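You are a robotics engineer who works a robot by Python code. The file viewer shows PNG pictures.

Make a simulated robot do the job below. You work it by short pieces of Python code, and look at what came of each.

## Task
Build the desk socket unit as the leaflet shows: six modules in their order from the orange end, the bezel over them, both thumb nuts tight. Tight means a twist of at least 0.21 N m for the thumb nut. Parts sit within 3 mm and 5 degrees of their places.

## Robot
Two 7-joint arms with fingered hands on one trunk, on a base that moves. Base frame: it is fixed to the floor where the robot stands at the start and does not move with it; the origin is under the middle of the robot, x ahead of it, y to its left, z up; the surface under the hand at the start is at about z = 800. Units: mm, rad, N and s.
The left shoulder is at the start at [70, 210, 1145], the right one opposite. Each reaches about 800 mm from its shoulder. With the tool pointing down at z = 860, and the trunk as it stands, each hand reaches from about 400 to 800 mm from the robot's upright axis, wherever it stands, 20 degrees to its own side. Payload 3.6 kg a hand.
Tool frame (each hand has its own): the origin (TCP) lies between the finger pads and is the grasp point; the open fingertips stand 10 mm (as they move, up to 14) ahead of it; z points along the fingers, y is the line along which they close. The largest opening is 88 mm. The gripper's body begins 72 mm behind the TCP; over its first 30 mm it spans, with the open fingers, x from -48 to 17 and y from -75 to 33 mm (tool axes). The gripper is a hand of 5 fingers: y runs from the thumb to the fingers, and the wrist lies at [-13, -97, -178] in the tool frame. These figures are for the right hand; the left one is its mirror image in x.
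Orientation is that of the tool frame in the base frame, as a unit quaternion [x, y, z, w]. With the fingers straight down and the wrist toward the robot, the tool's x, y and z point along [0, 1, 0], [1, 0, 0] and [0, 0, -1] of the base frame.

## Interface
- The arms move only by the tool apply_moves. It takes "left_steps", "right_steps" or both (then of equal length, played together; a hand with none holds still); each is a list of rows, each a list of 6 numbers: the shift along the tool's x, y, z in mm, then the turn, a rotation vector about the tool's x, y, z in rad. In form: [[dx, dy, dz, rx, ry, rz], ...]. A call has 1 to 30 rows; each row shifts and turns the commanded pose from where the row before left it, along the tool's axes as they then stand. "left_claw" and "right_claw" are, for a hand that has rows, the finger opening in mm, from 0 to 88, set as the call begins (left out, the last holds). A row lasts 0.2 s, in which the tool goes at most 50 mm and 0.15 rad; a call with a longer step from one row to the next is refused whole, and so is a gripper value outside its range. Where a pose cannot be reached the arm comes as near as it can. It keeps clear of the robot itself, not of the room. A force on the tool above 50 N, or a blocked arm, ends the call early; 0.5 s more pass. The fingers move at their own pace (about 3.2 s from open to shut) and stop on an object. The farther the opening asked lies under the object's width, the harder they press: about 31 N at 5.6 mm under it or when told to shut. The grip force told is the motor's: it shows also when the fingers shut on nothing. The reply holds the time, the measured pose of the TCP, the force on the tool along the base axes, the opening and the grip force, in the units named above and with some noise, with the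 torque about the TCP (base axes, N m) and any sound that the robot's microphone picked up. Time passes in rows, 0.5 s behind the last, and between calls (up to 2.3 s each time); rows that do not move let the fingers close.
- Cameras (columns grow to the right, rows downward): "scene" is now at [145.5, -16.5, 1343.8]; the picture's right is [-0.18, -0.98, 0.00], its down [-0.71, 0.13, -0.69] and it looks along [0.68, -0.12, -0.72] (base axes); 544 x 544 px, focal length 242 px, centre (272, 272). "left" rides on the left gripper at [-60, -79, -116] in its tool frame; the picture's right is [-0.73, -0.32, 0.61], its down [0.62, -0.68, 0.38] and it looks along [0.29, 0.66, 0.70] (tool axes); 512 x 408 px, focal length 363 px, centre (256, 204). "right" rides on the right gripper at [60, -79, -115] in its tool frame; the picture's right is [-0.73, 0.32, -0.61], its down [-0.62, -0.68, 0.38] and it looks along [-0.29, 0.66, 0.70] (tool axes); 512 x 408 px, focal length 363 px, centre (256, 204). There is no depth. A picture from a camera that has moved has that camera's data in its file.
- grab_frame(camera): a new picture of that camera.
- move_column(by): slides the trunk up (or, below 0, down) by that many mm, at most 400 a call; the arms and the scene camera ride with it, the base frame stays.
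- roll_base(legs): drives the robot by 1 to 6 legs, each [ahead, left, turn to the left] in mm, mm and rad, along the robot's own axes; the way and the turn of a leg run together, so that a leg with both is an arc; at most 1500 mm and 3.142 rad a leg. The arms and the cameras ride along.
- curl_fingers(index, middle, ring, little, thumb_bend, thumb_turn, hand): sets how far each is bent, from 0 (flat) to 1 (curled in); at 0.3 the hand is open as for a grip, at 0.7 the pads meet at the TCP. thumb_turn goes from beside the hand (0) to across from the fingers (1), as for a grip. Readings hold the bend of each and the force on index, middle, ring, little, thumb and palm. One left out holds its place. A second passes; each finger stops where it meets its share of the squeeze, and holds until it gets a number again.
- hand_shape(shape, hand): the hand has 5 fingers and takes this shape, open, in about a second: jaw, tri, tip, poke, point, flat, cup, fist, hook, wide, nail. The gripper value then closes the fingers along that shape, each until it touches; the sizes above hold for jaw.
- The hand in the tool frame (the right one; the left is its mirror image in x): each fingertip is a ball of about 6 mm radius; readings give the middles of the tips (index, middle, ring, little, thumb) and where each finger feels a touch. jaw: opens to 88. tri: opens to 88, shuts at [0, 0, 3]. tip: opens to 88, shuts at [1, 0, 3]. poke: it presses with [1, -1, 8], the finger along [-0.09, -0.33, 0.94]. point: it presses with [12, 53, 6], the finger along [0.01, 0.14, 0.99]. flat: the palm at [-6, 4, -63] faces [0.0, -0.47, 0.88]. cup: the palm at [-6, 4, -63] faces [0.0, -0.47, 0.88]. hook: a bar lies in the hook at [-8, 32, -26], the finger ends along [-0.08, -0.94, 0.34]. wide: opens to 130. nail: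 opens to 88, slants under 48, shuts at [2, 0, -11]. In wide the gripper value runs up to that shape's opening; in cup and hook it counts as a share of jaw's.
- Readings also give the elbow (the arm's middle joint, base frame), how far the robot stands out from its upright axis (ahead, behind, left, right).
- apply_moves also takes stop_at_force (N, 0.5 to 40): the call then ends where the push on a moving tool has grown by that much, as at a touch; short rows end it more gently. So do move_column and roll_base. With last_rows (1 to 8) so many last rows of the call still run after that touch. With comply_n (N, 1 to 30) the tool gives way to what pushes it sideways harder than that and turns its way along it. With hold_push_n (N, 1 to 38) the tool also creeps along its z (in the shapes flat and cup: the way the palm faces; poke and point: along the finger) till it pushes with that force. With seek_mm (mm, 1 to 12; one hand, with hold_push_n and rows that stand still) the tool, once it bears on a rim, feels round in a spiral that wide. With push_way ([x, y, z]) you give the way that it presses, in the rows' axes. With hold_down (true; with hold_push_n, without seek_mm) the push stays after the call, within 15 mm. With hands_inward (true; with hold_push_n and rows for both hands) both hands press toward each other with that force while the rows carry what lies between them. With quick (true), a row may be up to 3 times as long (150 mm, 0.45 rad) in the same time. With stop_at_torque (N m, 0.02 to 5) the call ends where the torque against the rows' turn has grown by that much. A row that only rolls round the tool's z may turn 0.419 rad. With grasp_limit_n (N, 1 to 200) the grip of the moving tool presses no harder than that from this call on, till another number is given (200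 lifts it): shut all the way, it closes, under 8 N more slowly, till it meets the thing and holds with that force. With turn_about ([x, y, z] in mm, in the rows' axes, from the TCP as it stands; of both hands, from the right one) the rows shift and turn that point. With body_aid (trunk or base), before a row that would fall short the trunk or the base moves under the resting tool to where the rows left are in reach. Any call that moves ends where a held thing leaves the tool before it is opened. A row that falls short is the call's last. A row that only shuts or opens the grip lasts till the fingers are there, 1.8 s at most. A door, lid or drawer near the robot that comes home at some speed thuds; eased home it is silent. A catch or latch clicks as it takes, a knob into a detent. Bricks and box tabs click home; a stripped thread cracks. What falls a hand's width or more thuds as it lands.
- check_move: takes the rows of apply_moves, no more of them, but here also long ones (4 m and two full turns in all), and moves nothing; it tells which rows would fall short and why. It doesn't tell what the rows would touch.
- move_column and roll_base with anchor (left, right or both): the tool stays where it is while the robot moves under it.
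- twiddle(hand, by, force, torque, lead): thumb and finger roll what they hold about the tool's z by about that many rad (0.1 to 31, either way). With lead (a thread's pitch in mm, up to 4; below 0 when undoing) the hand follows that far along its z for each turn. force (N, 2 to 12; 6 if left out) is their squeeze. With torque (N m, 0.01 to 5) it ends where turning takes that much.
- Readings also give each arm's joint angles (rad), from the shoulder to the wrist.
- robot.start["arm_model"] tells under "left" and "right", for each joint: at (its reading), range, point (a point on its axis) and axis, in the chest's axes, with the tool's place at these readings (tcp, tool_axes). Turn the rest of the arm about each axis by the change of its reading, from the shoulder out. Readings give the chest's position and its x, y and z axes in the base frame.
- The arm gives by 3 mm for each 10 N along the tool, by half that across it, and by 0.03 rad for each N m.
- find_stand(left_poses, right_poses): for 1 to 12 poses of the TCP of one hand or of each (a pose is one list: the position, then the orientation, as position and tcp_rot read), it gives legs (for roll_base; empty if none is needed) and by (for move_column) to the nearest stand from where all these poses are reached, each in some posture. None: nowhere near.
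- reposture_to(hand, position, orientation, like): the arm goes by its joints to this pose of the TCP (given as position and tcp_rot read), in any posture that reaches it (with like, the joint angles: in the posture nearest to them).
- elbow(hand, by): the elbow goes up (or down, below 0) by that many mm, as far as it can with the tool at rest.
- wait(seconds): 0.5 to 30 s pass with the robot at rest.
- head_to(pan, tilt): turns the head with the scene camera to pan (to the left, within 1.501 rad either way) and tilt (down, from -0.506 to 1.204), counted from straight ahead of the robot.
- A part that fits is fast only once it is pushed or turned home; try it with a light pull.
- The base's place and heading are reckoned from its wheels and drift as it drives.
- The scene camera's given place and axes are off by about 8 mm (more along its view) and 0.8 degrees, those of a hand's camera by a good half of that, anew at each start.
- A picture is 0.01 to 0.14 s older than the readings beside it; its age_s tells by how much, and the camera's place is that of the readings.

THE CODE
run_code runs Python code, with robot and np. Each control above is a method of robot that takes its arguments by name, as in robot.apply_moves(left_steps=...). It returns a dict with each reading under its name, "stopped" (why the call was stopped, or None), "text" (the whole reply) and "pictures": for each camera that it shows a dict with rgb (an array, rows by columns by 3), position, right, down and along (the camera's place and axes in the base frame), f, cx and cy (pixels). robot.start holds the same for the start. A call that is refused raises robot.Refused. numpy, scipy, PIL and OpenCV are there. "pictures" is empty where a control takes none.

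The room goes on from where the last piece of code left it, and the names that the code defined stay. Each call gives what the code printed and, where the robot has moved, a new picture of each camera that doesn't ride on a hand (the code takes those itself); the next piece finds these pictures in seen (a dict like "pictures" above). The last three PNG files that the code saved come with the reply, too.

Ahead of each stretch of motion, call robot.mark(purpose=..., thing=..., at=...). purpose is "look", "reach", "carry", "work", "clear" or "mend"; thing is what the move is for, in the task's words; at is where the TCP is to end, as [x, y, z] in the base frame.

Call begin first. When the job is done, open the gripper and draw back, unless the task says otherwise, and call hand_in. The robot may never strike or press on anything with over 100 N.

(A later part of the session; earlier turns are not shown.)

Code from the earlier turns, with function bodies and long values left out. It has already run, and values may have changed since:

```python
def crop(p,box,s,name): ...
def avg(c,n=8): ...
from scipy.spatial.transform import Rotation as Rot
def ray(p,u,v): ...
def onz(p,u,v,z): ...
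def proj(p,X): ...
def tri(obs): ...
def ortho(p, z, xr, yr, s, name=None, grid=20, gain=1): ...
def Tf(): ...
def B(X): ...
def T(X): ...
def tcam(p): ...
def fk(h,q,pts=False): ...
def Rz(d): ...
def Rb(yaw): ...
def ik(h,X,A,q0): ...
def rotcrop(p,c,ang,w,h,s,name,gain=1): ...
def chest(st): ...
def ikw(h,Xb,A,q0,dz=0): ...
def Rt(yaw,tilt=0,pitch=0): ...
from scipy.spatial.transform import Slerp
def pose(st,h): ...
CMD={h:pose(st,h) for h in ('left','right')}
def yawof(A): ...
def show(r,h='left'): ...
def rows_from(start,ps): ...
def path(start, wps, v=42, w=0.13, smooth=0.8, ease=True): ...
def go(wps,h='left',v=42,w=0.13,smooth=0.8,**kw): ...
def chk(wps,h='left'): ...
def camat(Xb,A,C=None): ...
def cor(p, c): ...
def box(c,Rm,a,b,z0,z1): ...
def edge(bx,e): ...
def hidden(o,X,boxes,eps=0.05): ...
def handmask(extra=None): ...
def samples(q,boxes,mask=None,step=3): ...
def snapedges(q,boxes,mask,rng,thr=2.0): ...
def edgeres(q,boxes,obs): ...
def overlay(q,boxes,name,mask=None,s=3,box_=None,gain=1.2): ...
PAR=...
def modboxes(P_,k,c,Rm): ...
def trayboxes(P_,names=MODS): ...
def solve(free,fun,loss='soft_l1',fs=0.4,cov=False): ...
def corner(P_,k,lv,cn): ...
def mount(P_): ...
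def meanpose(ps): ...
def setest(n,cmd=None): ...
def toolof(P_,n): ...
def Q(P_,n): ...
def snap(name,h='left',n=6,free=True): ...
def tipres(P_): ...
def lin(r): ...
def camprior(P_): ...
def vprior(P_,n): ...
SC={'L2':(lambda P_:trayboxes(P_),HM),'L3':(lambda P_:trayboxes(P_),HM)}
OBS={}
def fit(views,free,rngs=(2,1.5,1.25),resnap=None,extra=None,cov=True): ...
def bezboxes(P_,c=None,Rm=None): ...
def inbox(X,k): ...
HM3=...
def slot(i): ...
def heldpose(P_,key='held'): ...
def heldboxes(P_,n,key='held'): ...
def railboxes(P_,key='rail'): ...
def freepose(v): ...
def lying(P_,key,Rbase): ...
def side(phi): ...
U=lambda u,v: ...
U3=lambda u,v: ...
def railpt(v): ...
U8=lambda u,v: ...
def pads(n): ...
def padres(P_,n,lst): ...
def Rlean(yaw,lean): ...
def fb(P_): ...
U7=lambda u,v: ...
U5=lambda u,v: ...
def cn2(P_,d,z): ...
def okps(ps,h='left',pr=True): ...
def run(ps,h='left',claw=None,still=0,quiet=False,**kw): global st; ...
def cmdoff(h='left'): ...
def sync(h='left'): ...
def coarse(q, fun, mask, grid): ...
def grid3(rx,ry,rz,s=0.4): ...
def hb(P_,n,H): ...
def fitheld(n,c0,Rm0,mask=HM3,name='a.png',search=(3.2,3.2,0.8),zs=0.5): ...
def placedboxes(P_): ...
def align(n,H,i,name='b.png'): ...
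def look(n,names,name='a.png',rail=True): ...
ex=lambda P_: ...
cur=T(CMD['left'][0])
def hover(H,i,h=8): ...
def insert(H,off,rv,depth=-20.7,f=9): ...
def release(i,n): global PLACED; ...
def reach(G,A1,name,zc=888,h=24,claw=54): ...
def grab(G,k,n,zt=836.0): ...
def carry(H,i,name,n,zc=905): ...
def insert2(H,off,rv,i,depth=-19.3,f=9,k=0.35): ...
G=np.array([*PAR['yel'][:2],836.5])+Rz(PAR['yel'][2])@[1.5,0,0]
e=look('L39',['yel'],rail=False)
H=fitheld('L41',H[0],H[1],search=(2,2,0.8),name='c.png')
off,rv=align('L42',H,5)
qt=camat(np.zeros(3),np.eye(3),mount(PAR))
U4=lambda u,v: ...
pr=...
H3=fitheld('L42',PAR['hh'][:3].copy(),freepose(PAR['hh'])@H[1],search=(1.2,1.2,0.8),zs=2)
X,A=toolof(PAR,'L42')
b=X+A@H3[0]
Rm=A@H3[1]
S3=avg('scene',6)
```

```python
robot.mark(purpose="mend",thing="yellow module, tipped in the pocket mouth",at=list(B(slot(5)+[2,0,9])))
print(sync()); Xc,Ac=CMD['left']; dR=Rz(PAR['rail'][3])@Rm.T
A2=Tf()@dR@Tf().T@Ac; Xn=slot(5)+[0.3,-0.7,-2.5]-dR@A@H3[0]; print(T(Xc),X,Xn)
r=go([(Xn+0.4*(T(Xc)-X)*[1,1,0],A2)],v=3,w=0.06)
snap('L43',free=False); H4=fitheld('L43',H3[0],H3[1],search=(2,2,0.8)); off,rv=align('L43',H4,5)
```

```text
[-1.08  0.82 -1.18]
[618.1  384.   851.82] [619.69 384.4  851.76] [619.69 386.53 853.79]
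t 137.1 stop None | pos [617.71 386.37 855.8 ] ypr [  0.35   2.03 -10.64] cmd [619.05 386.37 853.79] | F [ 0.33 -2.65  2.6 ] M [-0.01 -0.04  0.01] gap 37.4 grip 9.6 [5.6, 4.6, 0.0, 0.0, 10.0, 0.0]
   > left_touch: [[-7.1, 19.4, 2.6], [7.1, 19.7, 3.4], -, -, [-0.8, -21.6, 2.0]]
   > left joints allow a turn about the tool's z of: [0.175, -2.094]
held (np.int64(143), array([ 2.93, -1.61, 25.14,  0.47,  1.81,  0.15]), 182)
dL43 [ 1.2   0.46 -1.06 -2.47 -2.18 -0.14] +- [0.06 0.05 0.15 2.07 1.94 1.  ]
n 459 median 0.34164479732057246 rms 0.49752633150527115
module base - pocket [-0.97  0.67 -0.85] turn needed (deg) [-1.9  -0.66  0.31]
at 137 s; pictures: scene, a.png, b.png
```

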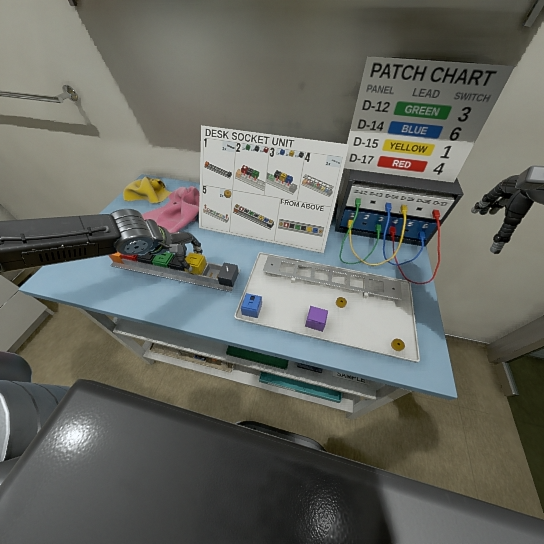

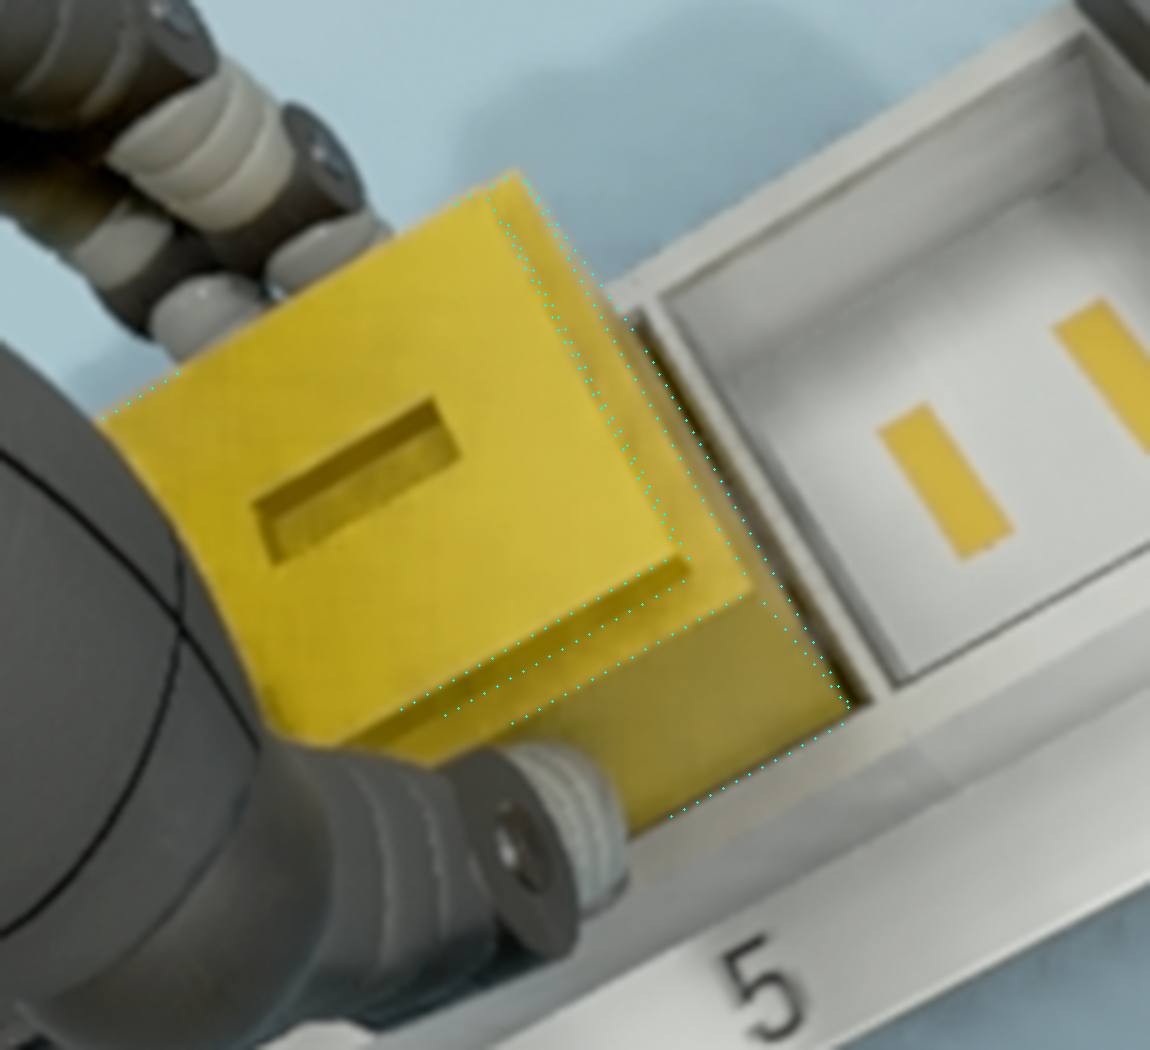

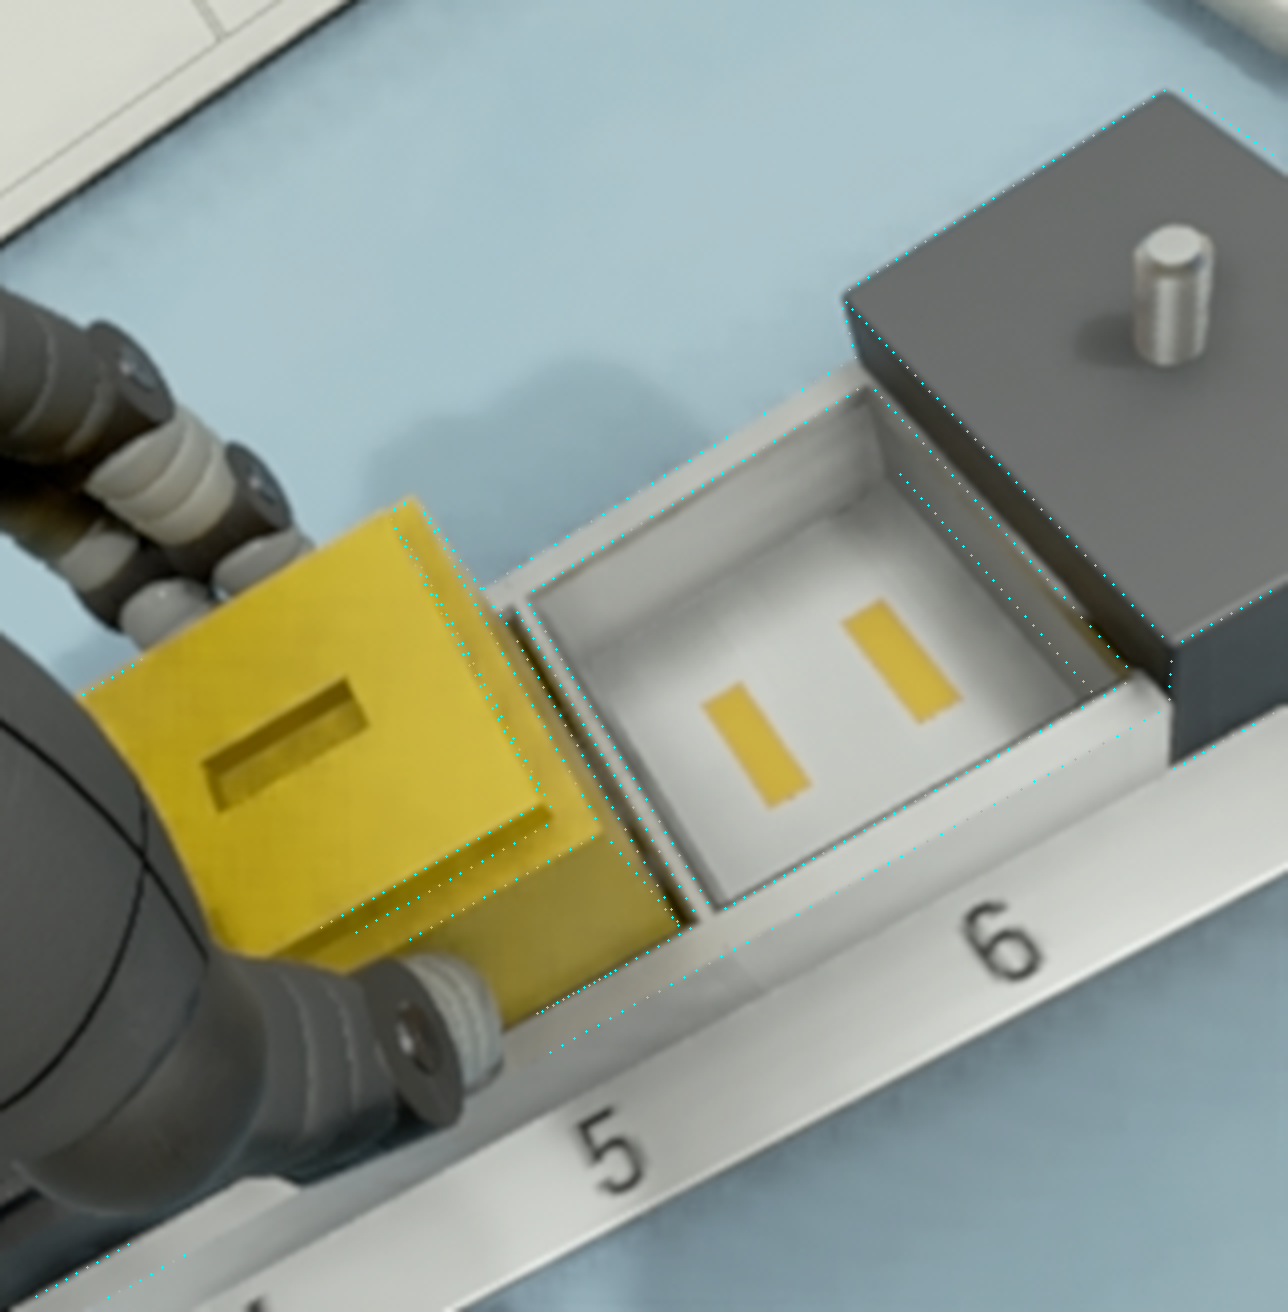

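```python
cur=T(CMD['left'][0]); A=CMD['left'][1]
robot.mark(purpose="carry",thing="yellow module into pocket 5",at=list(B([cur[0]+1,cur[1]-1.8,840.6])))
r=go([(cur+[1.0,-2.2,0.8],A),(cur+[1.0,-2.2,-4],A),((cur[0]+1.0,cur[1]-1.6,840.6),A)],v=2.5,smooth=0.3,stop_at_force=7)
snap('L44',free=False); off,rv=align('L44',H4,5)
```

```text
t 139.1 stop stopped in row 7 (left hand): the force on the tool changed by as much as was asked; the commanded pose now lies on the row's line, as far along as the tool got | pos [620.63 383.6  851.3 ] ypr [  0.32   2.35 -10.7 ] cmd [620.63 383.6  851.3 ] | F [-1.31 -3.14  3.1 ] M [ 0.01 -0.01  0.04] gap 36.3 grip 10.2 [4.6, 3.8, 0.0, 0.1, 10.0, 0.0]
   > left_touch: [[-7.4, 18.2, 2.7], [7.5, 18.5, 2.3], -, -, [-1.5, -24.0, 2.5]]
   > left joints allow a turn about the tool's z of: [0.175, -2.094]
   > stopped in row 7 (left hand): the force on the tool changed by as much as was asked; the commanded pose now lies on the row's line, as far along as the tool got
dL44 [-0.16 -0.23 -0.7   3.78  2.28  2.61] +- [0.06 0.05 0.2  2.03 1.75 0.86]
n 405 median 0.15557550831023784 rms 0.3707092129911033
module base - pocket [ 0.36 -2.61 -5.25] turn needed (deg) [-2.19 -1.21  0.17]
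at 139 s; pictures: scene, b.png
```

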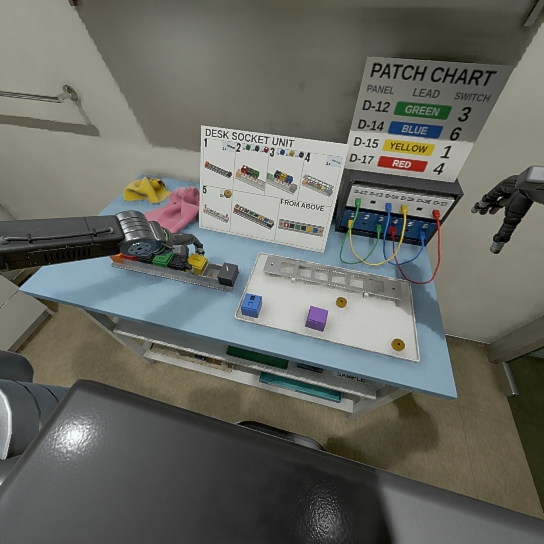

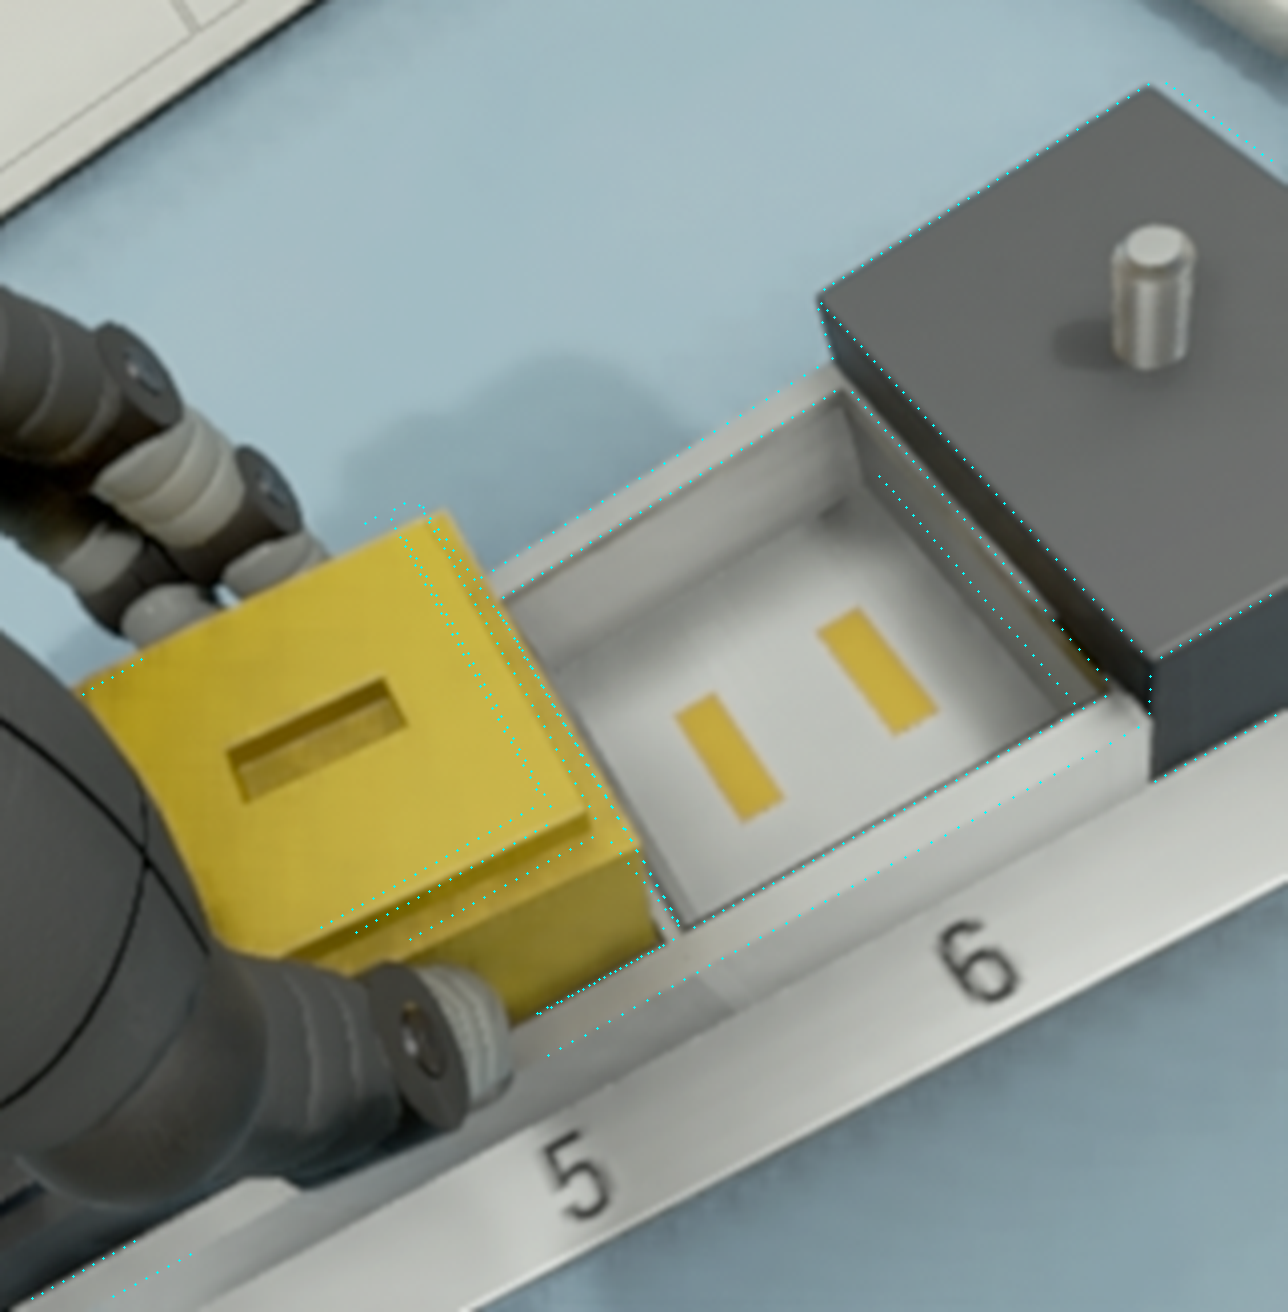

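```python
robot.mark(purpose="mend",thing="yellow module, lift clear and realign",at=list(B(slot(5)+[2,3,30])))
PAR['hh']=np.r_[H4[0],0,10,0.]
pr=[((20.85,-22.35,34.3),U4(445,510)),((-20.85,-22.35,34.3),U4(640,845)),((-17.8,-19.4,38.9),U4(583,808)),((17.8,-19.4,38.9),U4(421,515)),((-17.8,-19.4,34.3),U4(593,828))]
solve(['hh'],lambda P_:np.concatenate([proj(qt,P_['hh'][:3]+freepose(P_['hh'])@H4[1]@a)-b for a,b in pr]+[lin((P_['hh']-np.r_[H4[0],0,10,0.])/np.array([20,2,6,3,30,3]))]),cov=True)
H5=(PAR['hh'][:3].copy(),freepose(PAR['hh'])@H4[1])
X,A=toolof(PAR,'L44'); b=X+A@H5[0]; Rm=A@H5[1]; print('base',b-slot(5),np.degrees(Rot.from_matrix(Rm).as_rotvec()))
for s in (1,-1): print(s,b+Rm@[0,s*22.35,0]-slot(5))
print(sync()); Xc,Ac=CMD['left']; dR=Rz(PAR['rail'][3])@Rm.T
A2=Tf()@dR@Tf().T@Ac; Xn=slot(5)+[0,-0.5,7]-dR@A@H5[0]; print(T(Xc),X,Xn)
r=go([(T(Xc)+[0,0.5,6],Slerp([0,1],Rot.from_matrix([Ac,A2]))(0.2).as_matrix()),(Xn,A2)],v=5,w=0.08,smooth=0.4)
snap('L45',free=False); H6=fitheld('L45',H5[0],H5[1],search=(2.4,2.4,1.6),zs=2); off,rv=align('L45',H6,5)
```

```text
hh [ 5.04 -2.45 24.74 -0.58  7.22 -0.13] +- [2.61 1.7  3.5  1.55 5.21 0.88]
n 106 median 0.026287126875359723 rms 0.12937730015258528
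base [-0.5  -0.48 -5.2 ] [ 9.42  0.74 -0.12]
1 [-0.43 21.57 -1.55]
-1 [ -0.57 -22.52  -8.86]
[-0.62  0.95 -2.41]
[620.01 384.55 848.89] [620.88 383.74 850.3 ] [621.05 387.85 862.27]
t 141.2 stop None | pos [621.29 387.35 862.6 ] ypr [  0.03   1.63 -19.97] cmd [621.05 387.85 862.27] | F [ 0.58 -0.43  0.  ] M [ 0.03  0.   -0.01] gap 35.4 grip 10.1 [5.7, 3.9, 0.0, 0.1, 9.5, 0.0]
   > left_touch: [[-6.9, 20.0, 4.1], [6.5, 20.4, 2.9], -, -, [0.1, -21.9, 2.4]]
   > left joints allow a turn about the tool's z of: [0.0, -2.269]
held (np.int64(141), array([ 5.43, -1.61, 24.1 ,  0.72, -1.95,  1.01]), 168)
dL45 [ 0.9   0.32 -0.06 -5.71  2.3   1.16] +- [0.08 0.07 0.21 2.48 1.98 0.94]
n 444 median 0.40914808633673744 rms 0.5398049604835585
module base - pocket [2.4 0.3 7.8] turn needed (deg) [ 2.43 -0.27  1.31]
at 141 s; pictures: scene, a.png, b.png
```

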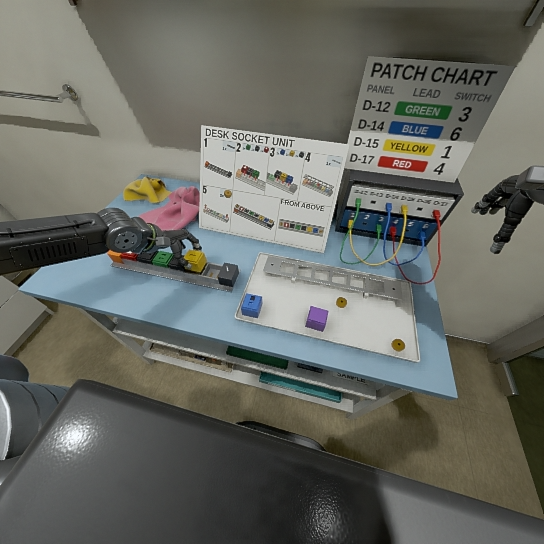

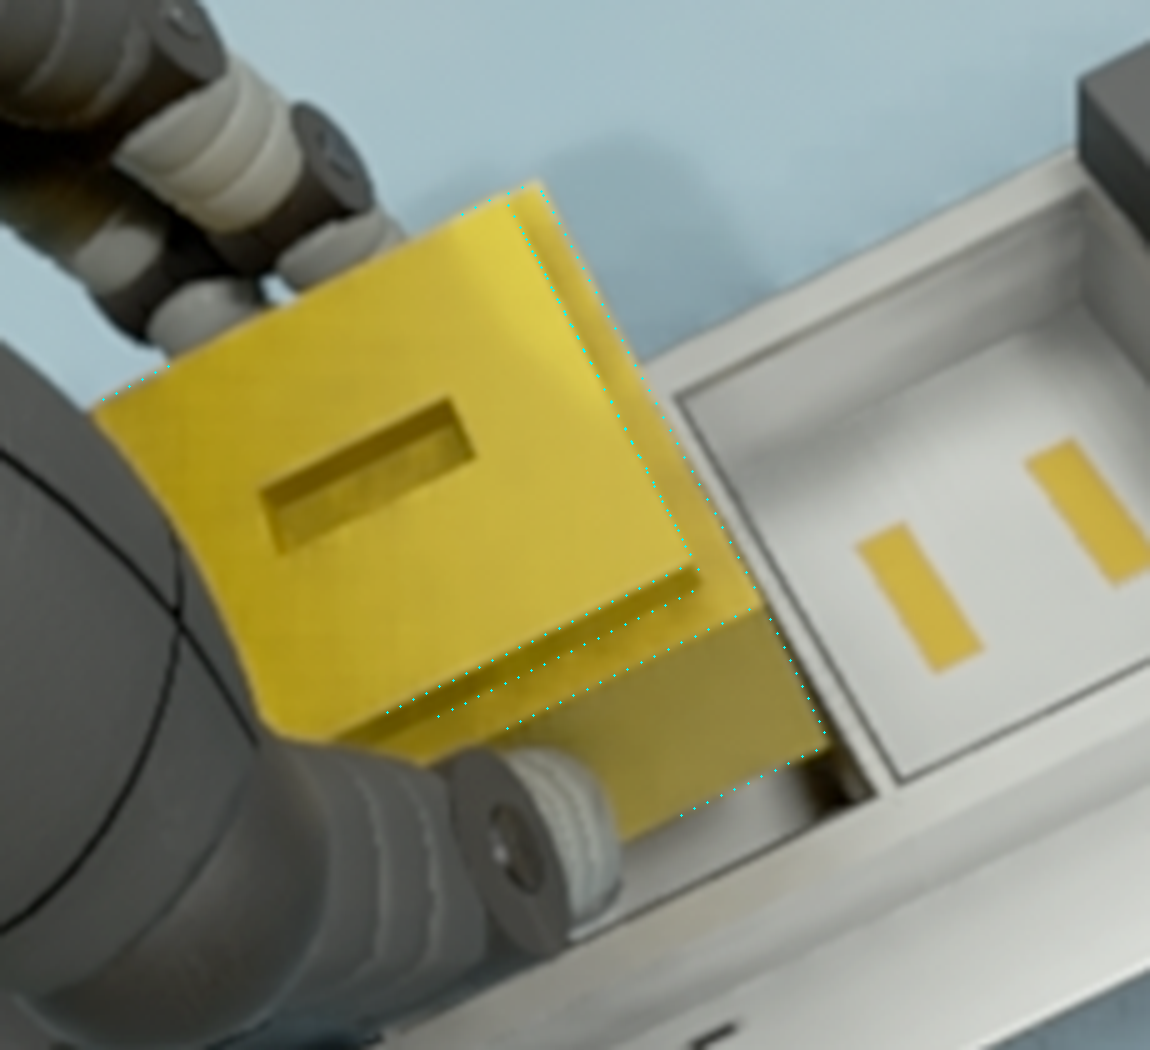

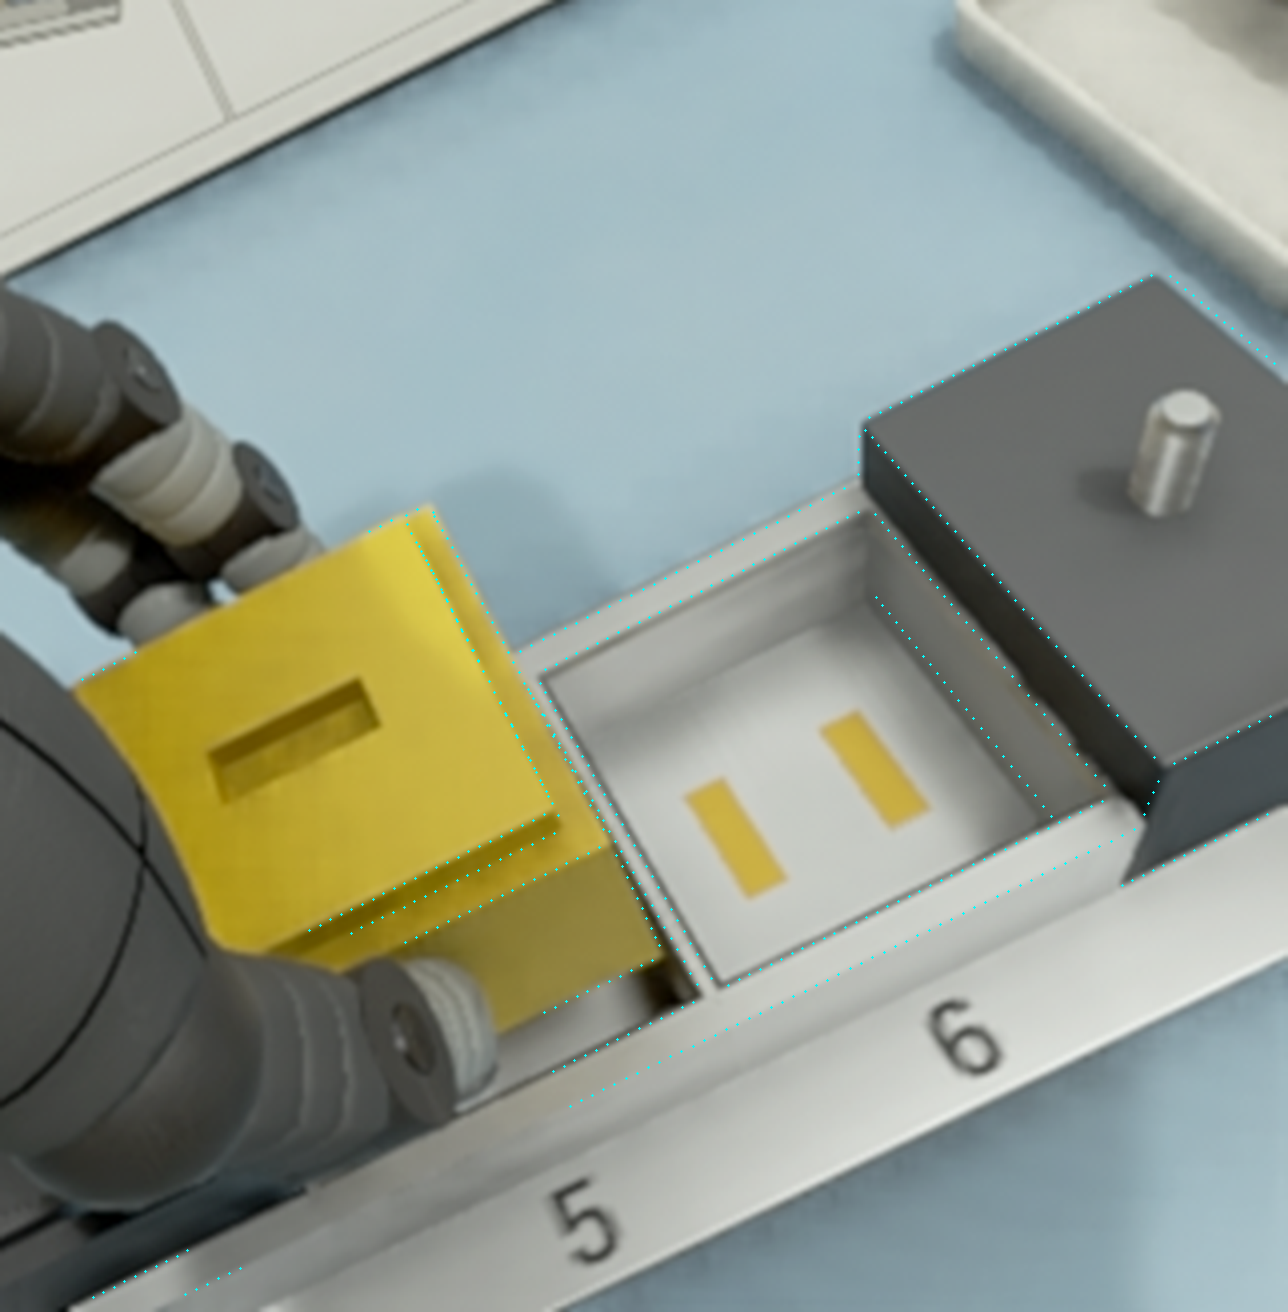

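```python
PAR['rdim'][8]=186.8
vs=['L26','L31','L36','L41','L43','L45']
for rng in (2,1.5,1):
    for n in vs: OBS[n]=snapedges(Q(PAR,n),SC[n][0](PAR),HM3,rng) if n>='L41' else OBS[n]
    solve(['rdim']+['d'+n for n in vs],lambda P_:np.concatenate([edgeres(Q(P_,n),railboxes(P_),OBS[n])*2 for n in vs]+[vprior(P_,n)*0.5 for n in vs]+[lin(np.array([P_['rdim'][9]-82,P_['rdim'][0]-49.11,P_['rdim'][3]-22.44]))*15]),fs=0.6,cov=rng==1)
off,rv=align('L45',H6,5)
def shift(H,off,rv,h,bias=(0,0)):
    X,A=CMD['left']; A2=Rot.from_rotvec(B(rv)).as_matrix()@A
    p=T(X+A@H[0]-A2@H[0])-off+[*bias,h]
    return go([(p,A2)],v=4.5,w=0.03)
r=shift(H6,off,rv,2.5,(0.3,-0.3))
snap('L46',free=False); H6=fitheld('L46',H6[0],H6[1],search=(1.2,1.2,0.8)); off,rv=align('L46',H6,5)
```

```text
rdim [ 49.26  44.08  47.61  22.4   13.68  51.85  50.72 147.26 186.21  82.  ] +- [0.08 0.08 0.08 0.07 0.08 0.09 0.11 0.23 0.29 0.07]
dL26 [ 1.54  0.5   0.94  1.19 13.47 -1.21] +- [0.16 0.05 0.27 1.24 3.63 0.68]
dL31 [-0.23  0.06 -0.68  1.29 16.91  2.82] +- [0.15 0.07 0.27 1.3  3.3  0.72]
dL36 [ 1.19 -0.29  0.19  4.77  9.86  2.9 ] +- [0.16 0.16 0.3  2.22 3.43 0.92]
dL41 [ 0.15  0.65 -1.49 -1.89 -8.57 -0.52] +- [0.14 0.2  0.27 1.28 2.72 0.71]
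dL43 [ 1.58  0.14 -1.86  3.3  -0.96  2.78] +- [0.13 0.17 0.29 1.78 2.11 0.78]
dL45 [ 1.24 -0.26 -0.69  2.43  2.95  3.9 ] +- [0.13 0.15 0.32 2.02 1.94 0.76]
n 3092 median 0.2606318836309992 rms 0.4945588975091809
dL45 [ 1.24 -0.27 -0.7   2.65  3.03  3.96] +- [0.08 0.06 0.21 2.05 1.89 0.73]
n 474 median 0.4514893175061764 rms 0.5827731206715752
module base - pocket [2.73 0.13 7.13] turn needed (deg) [ 1.95 -0.31  1.15]
t 142.2 stop None | pos [619.96 386.02 858.5 ] ypr [  1.27   1.26 -17.93] cmd [618.43 386.62 857.75] | F [ 0.19  0.07 -0.6 ] M [-0.    0.01 -0.01] gap 35.4 grip 10.0 [5.7, 3.9, 0.1, 0.0, 9.4, 0.1]
   > left_touch: [[-6.3, 21.1, 4.3], [7.5, 20.3, 3.1], -, -, [-0.4, -23.1, 2.5]]
   > left joints allow a turn about the tool's z of: [0.0, -2.269]
held (np.int64(156), array([ 5.62, -1.53, 24.22,  0.11,  0.19,  0.09]), 174)
dL46 [ 0.41 -0.63 -1.17  3.81 -0.41  3.65] +- [0.07 0.05 0.18 1.76 2.   0.71]
n 477 median 0.38075897688895805 rms 0.5363167955405367
module base - pocket [ 0.67 -0.5   2.22] turn needed (deg) [-0.36  0.16  0.16]
at 142 s; pictures: scene, a.png, b.png
```

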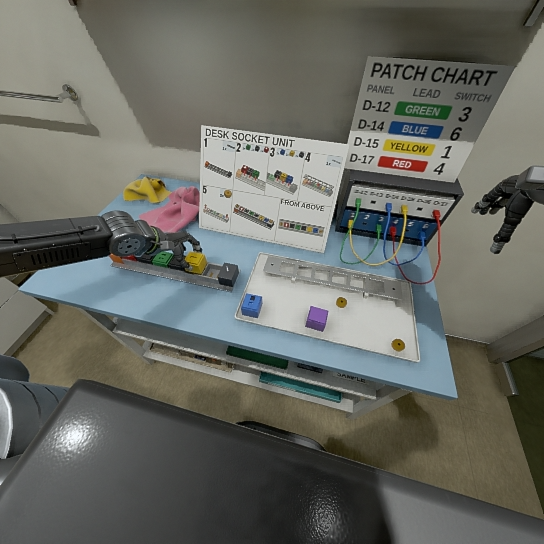

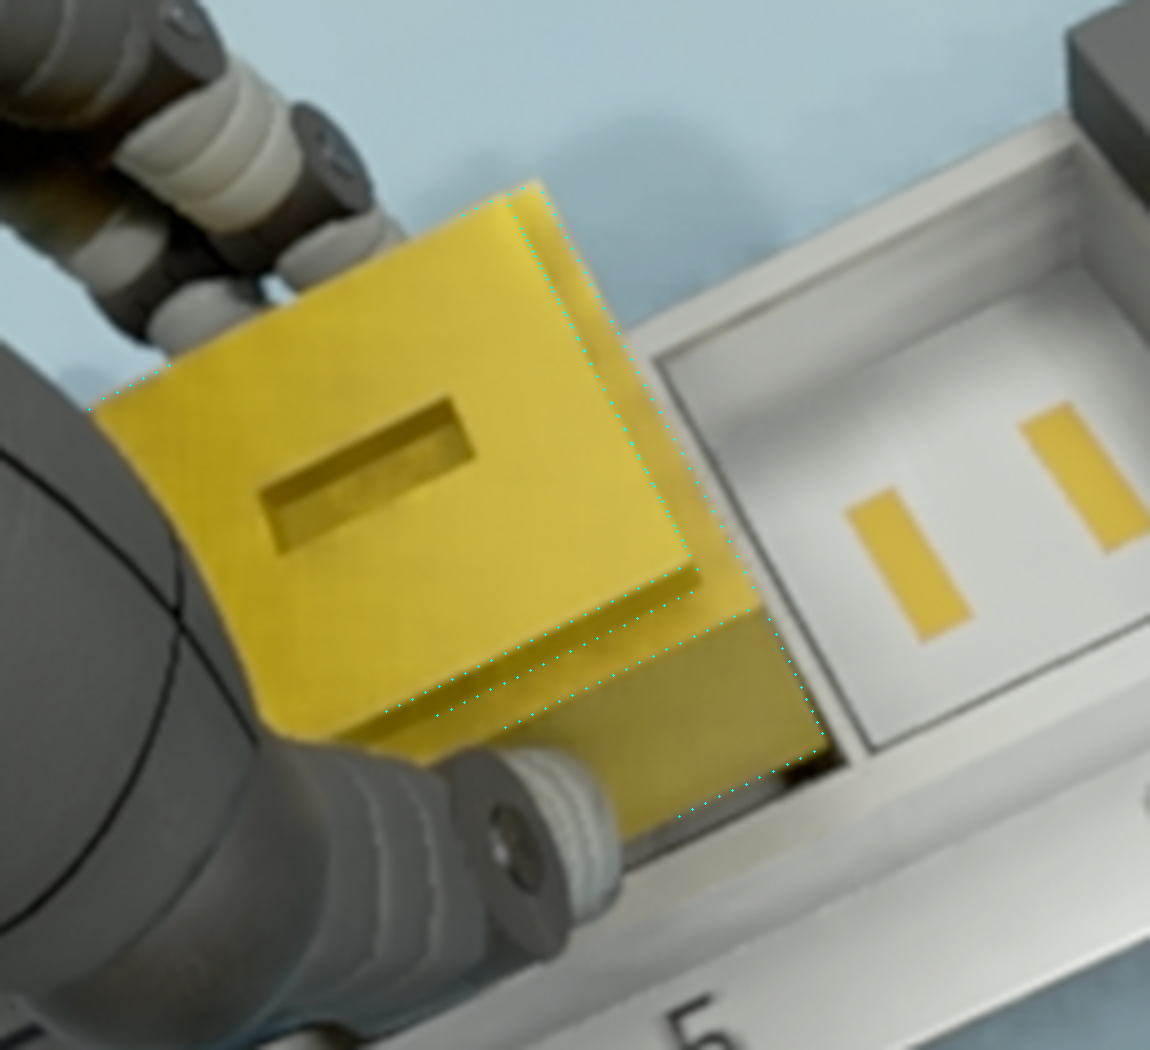

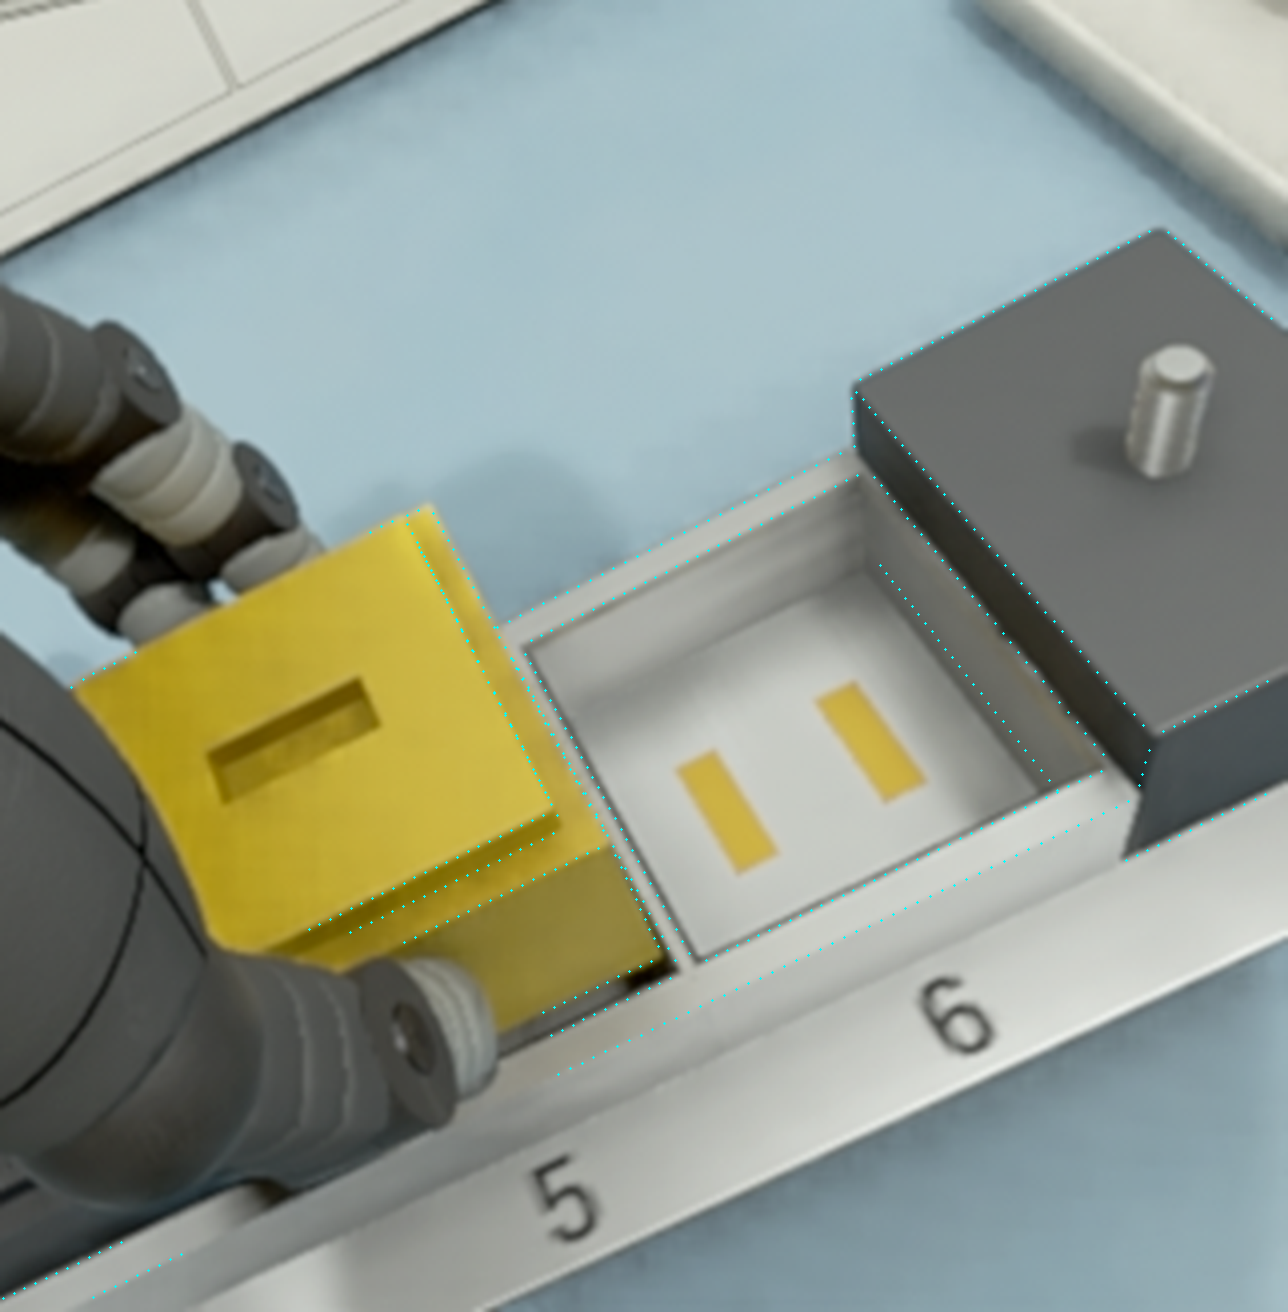

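```python
cur=T(CMD['left'][0]); A=CMD['left'][1]
robot.mark(purpose="carry",thing="yellow module into pocket 5",at=list(B(cur-[0,0,16])))
r=go([(cur+[0,0,-16],A)],v=3.5,stop_at_force=5)
snap('L47',free=False); off,rv=align('L47',H6,5)
```

```text
t 143.6 stop stopped in row 4 (left hand): the force on the tool changed by as much as was asked; the commanded pose now lies on the row's line, as far along as the tool got | pos [617.86 386.53 854.7 ] ypr [  1.16   1.31 -18.03] cmd [617.86 386.53 854.7 ] | F [ 1.34  0.7  -0.4 ] M [ 0.02 -0.05  0.  ] gap 36.8 grip 9.9 [5.8, 4.7, 0.1, 0.0, 9.3, 0.1]
   > left_touch: [[-5.9, 19.9, 3.8], [7.3, 19.5, 2.7], -, -, [0.1, -21.6, 2.0]]
   > left joints allow a turn about the tool's z of: [0.0, -2.269]
   > stopped in row 4 (left hand): the force on the tool changed by as much as was asked; the commanded pose now lies on the row's line, as far along as the tool got
dL47 [ 1.09 -0.5  -0.52  5.57  0.53  3.68] +- [0.06 0.05 0.17 1.73 1.82 0.71]
n 489 median 0.37101411518894845 rms 0.4832661032608295
module base - pocket [-0.63 -0.58 -1.41] turn needed (deg) [-0.41  0.06  0.26]
at 144 s; pictures: scene, b.png
```

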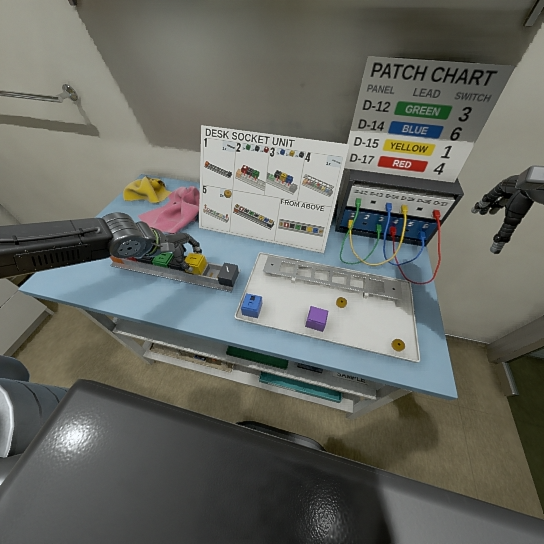

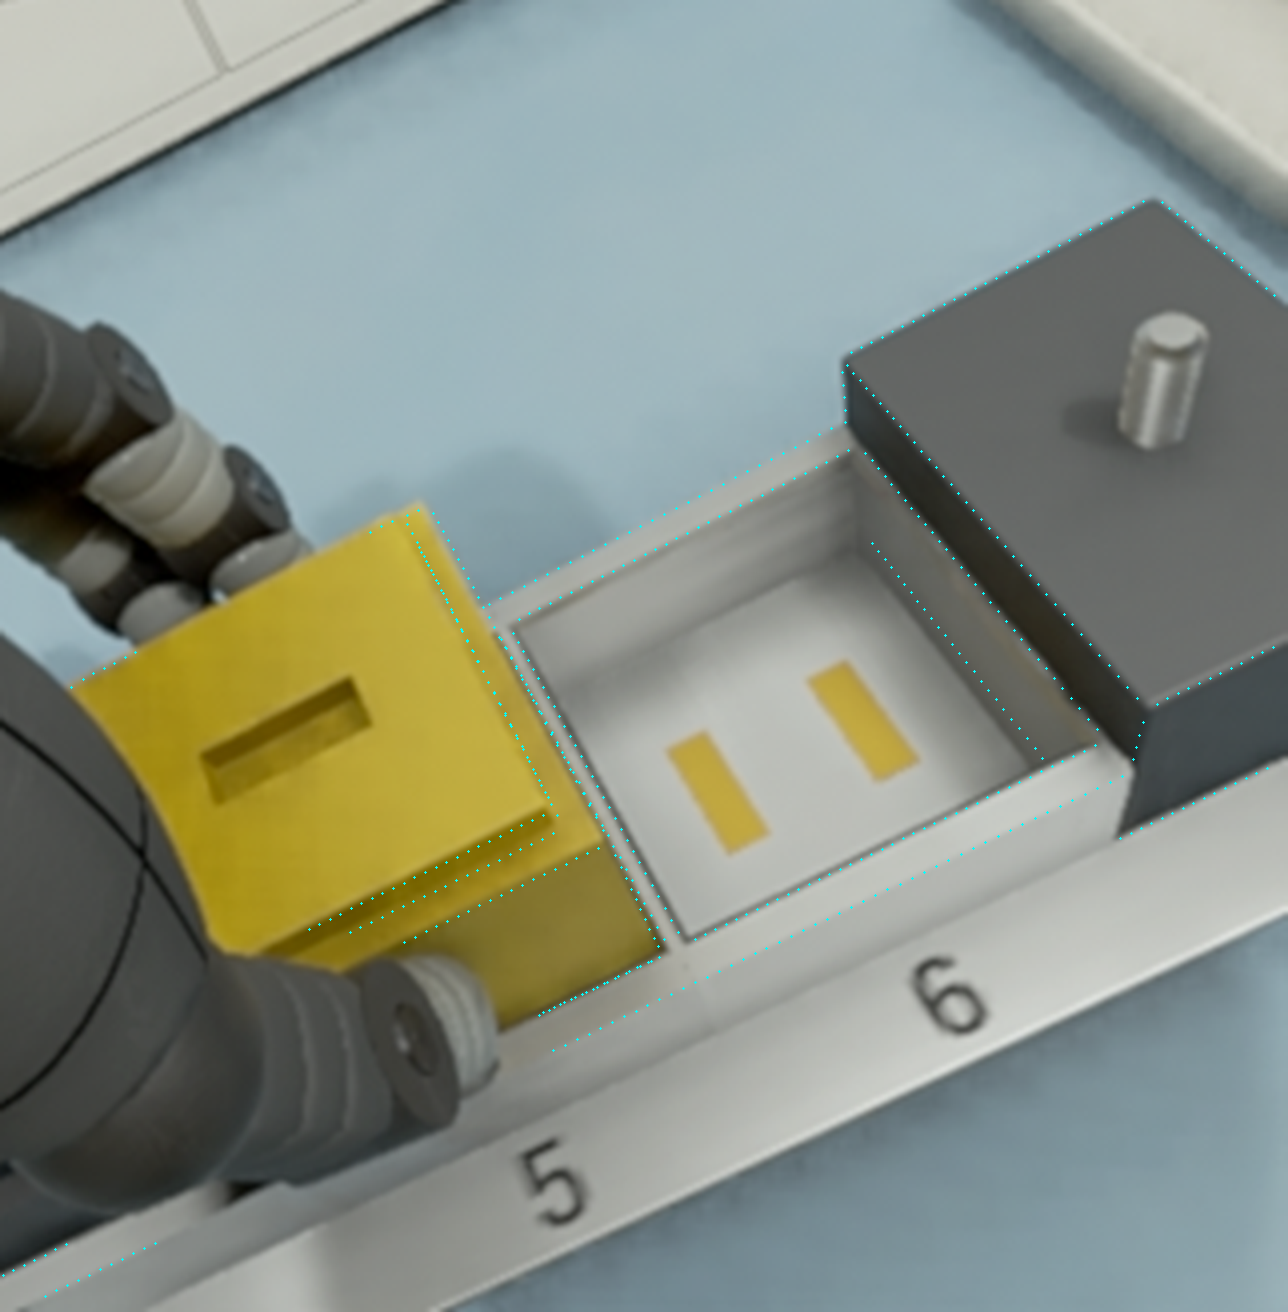

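```python
cur=T(CMD['left'][0]); A=CMD['left'][1]
r=go([(cur+[0.8,0.5,-0.5],A),(cur+[0.8,0.5,-12.5],A)],v=2.5,smooth=0.3,stop_at_force=7)
snap('L48',free=False); off,rv=align('L48',H6,5)
```

```text
t 145.0 stop stopped in row 4 (left hand): the force on the tool changed by as much as was asked; the commanded pose now lies on the row's line, as far along as the tool got | pos [619.08 385.81 854.  ] ypr [  1.16   1.31 -18.03] cmd [619.08 385.81 854.  ] | F [0.9  2.78 2.  ] M [ 0.   -0.01 -0.02] gap 37.4 grip 9.9 [6.0, 4.0, 0.0, 0.0, 9.9, 0.0]
   > left_touch: [[-5.5, 18.9, 3.0], [6.7, 19.8, 3.2], -, -, [-0.1, -22.7, 1.4]]
   > left joints allow a turn about the tool's z of: [0.0, -2.269]
   > stopped in row 4 (left hand): the force on the tool changed by as much as was asked; the commanded pose now lies on the row's line, as far along as the tool got
dL48 [ 0.86 -0.23 -1.31  5.46  0.48  3.79] +- [0.06 0.05 0.18 1.76 1.9  0.72]
n 478 median 0.3930885638052405 rms 0.49472591269713484
module base - pocket [ 0.08 -0.81 -2.39] turn needed (deg) [-0.36  0.08  0.25]
at 145 s; pictures: scene, b.png
```

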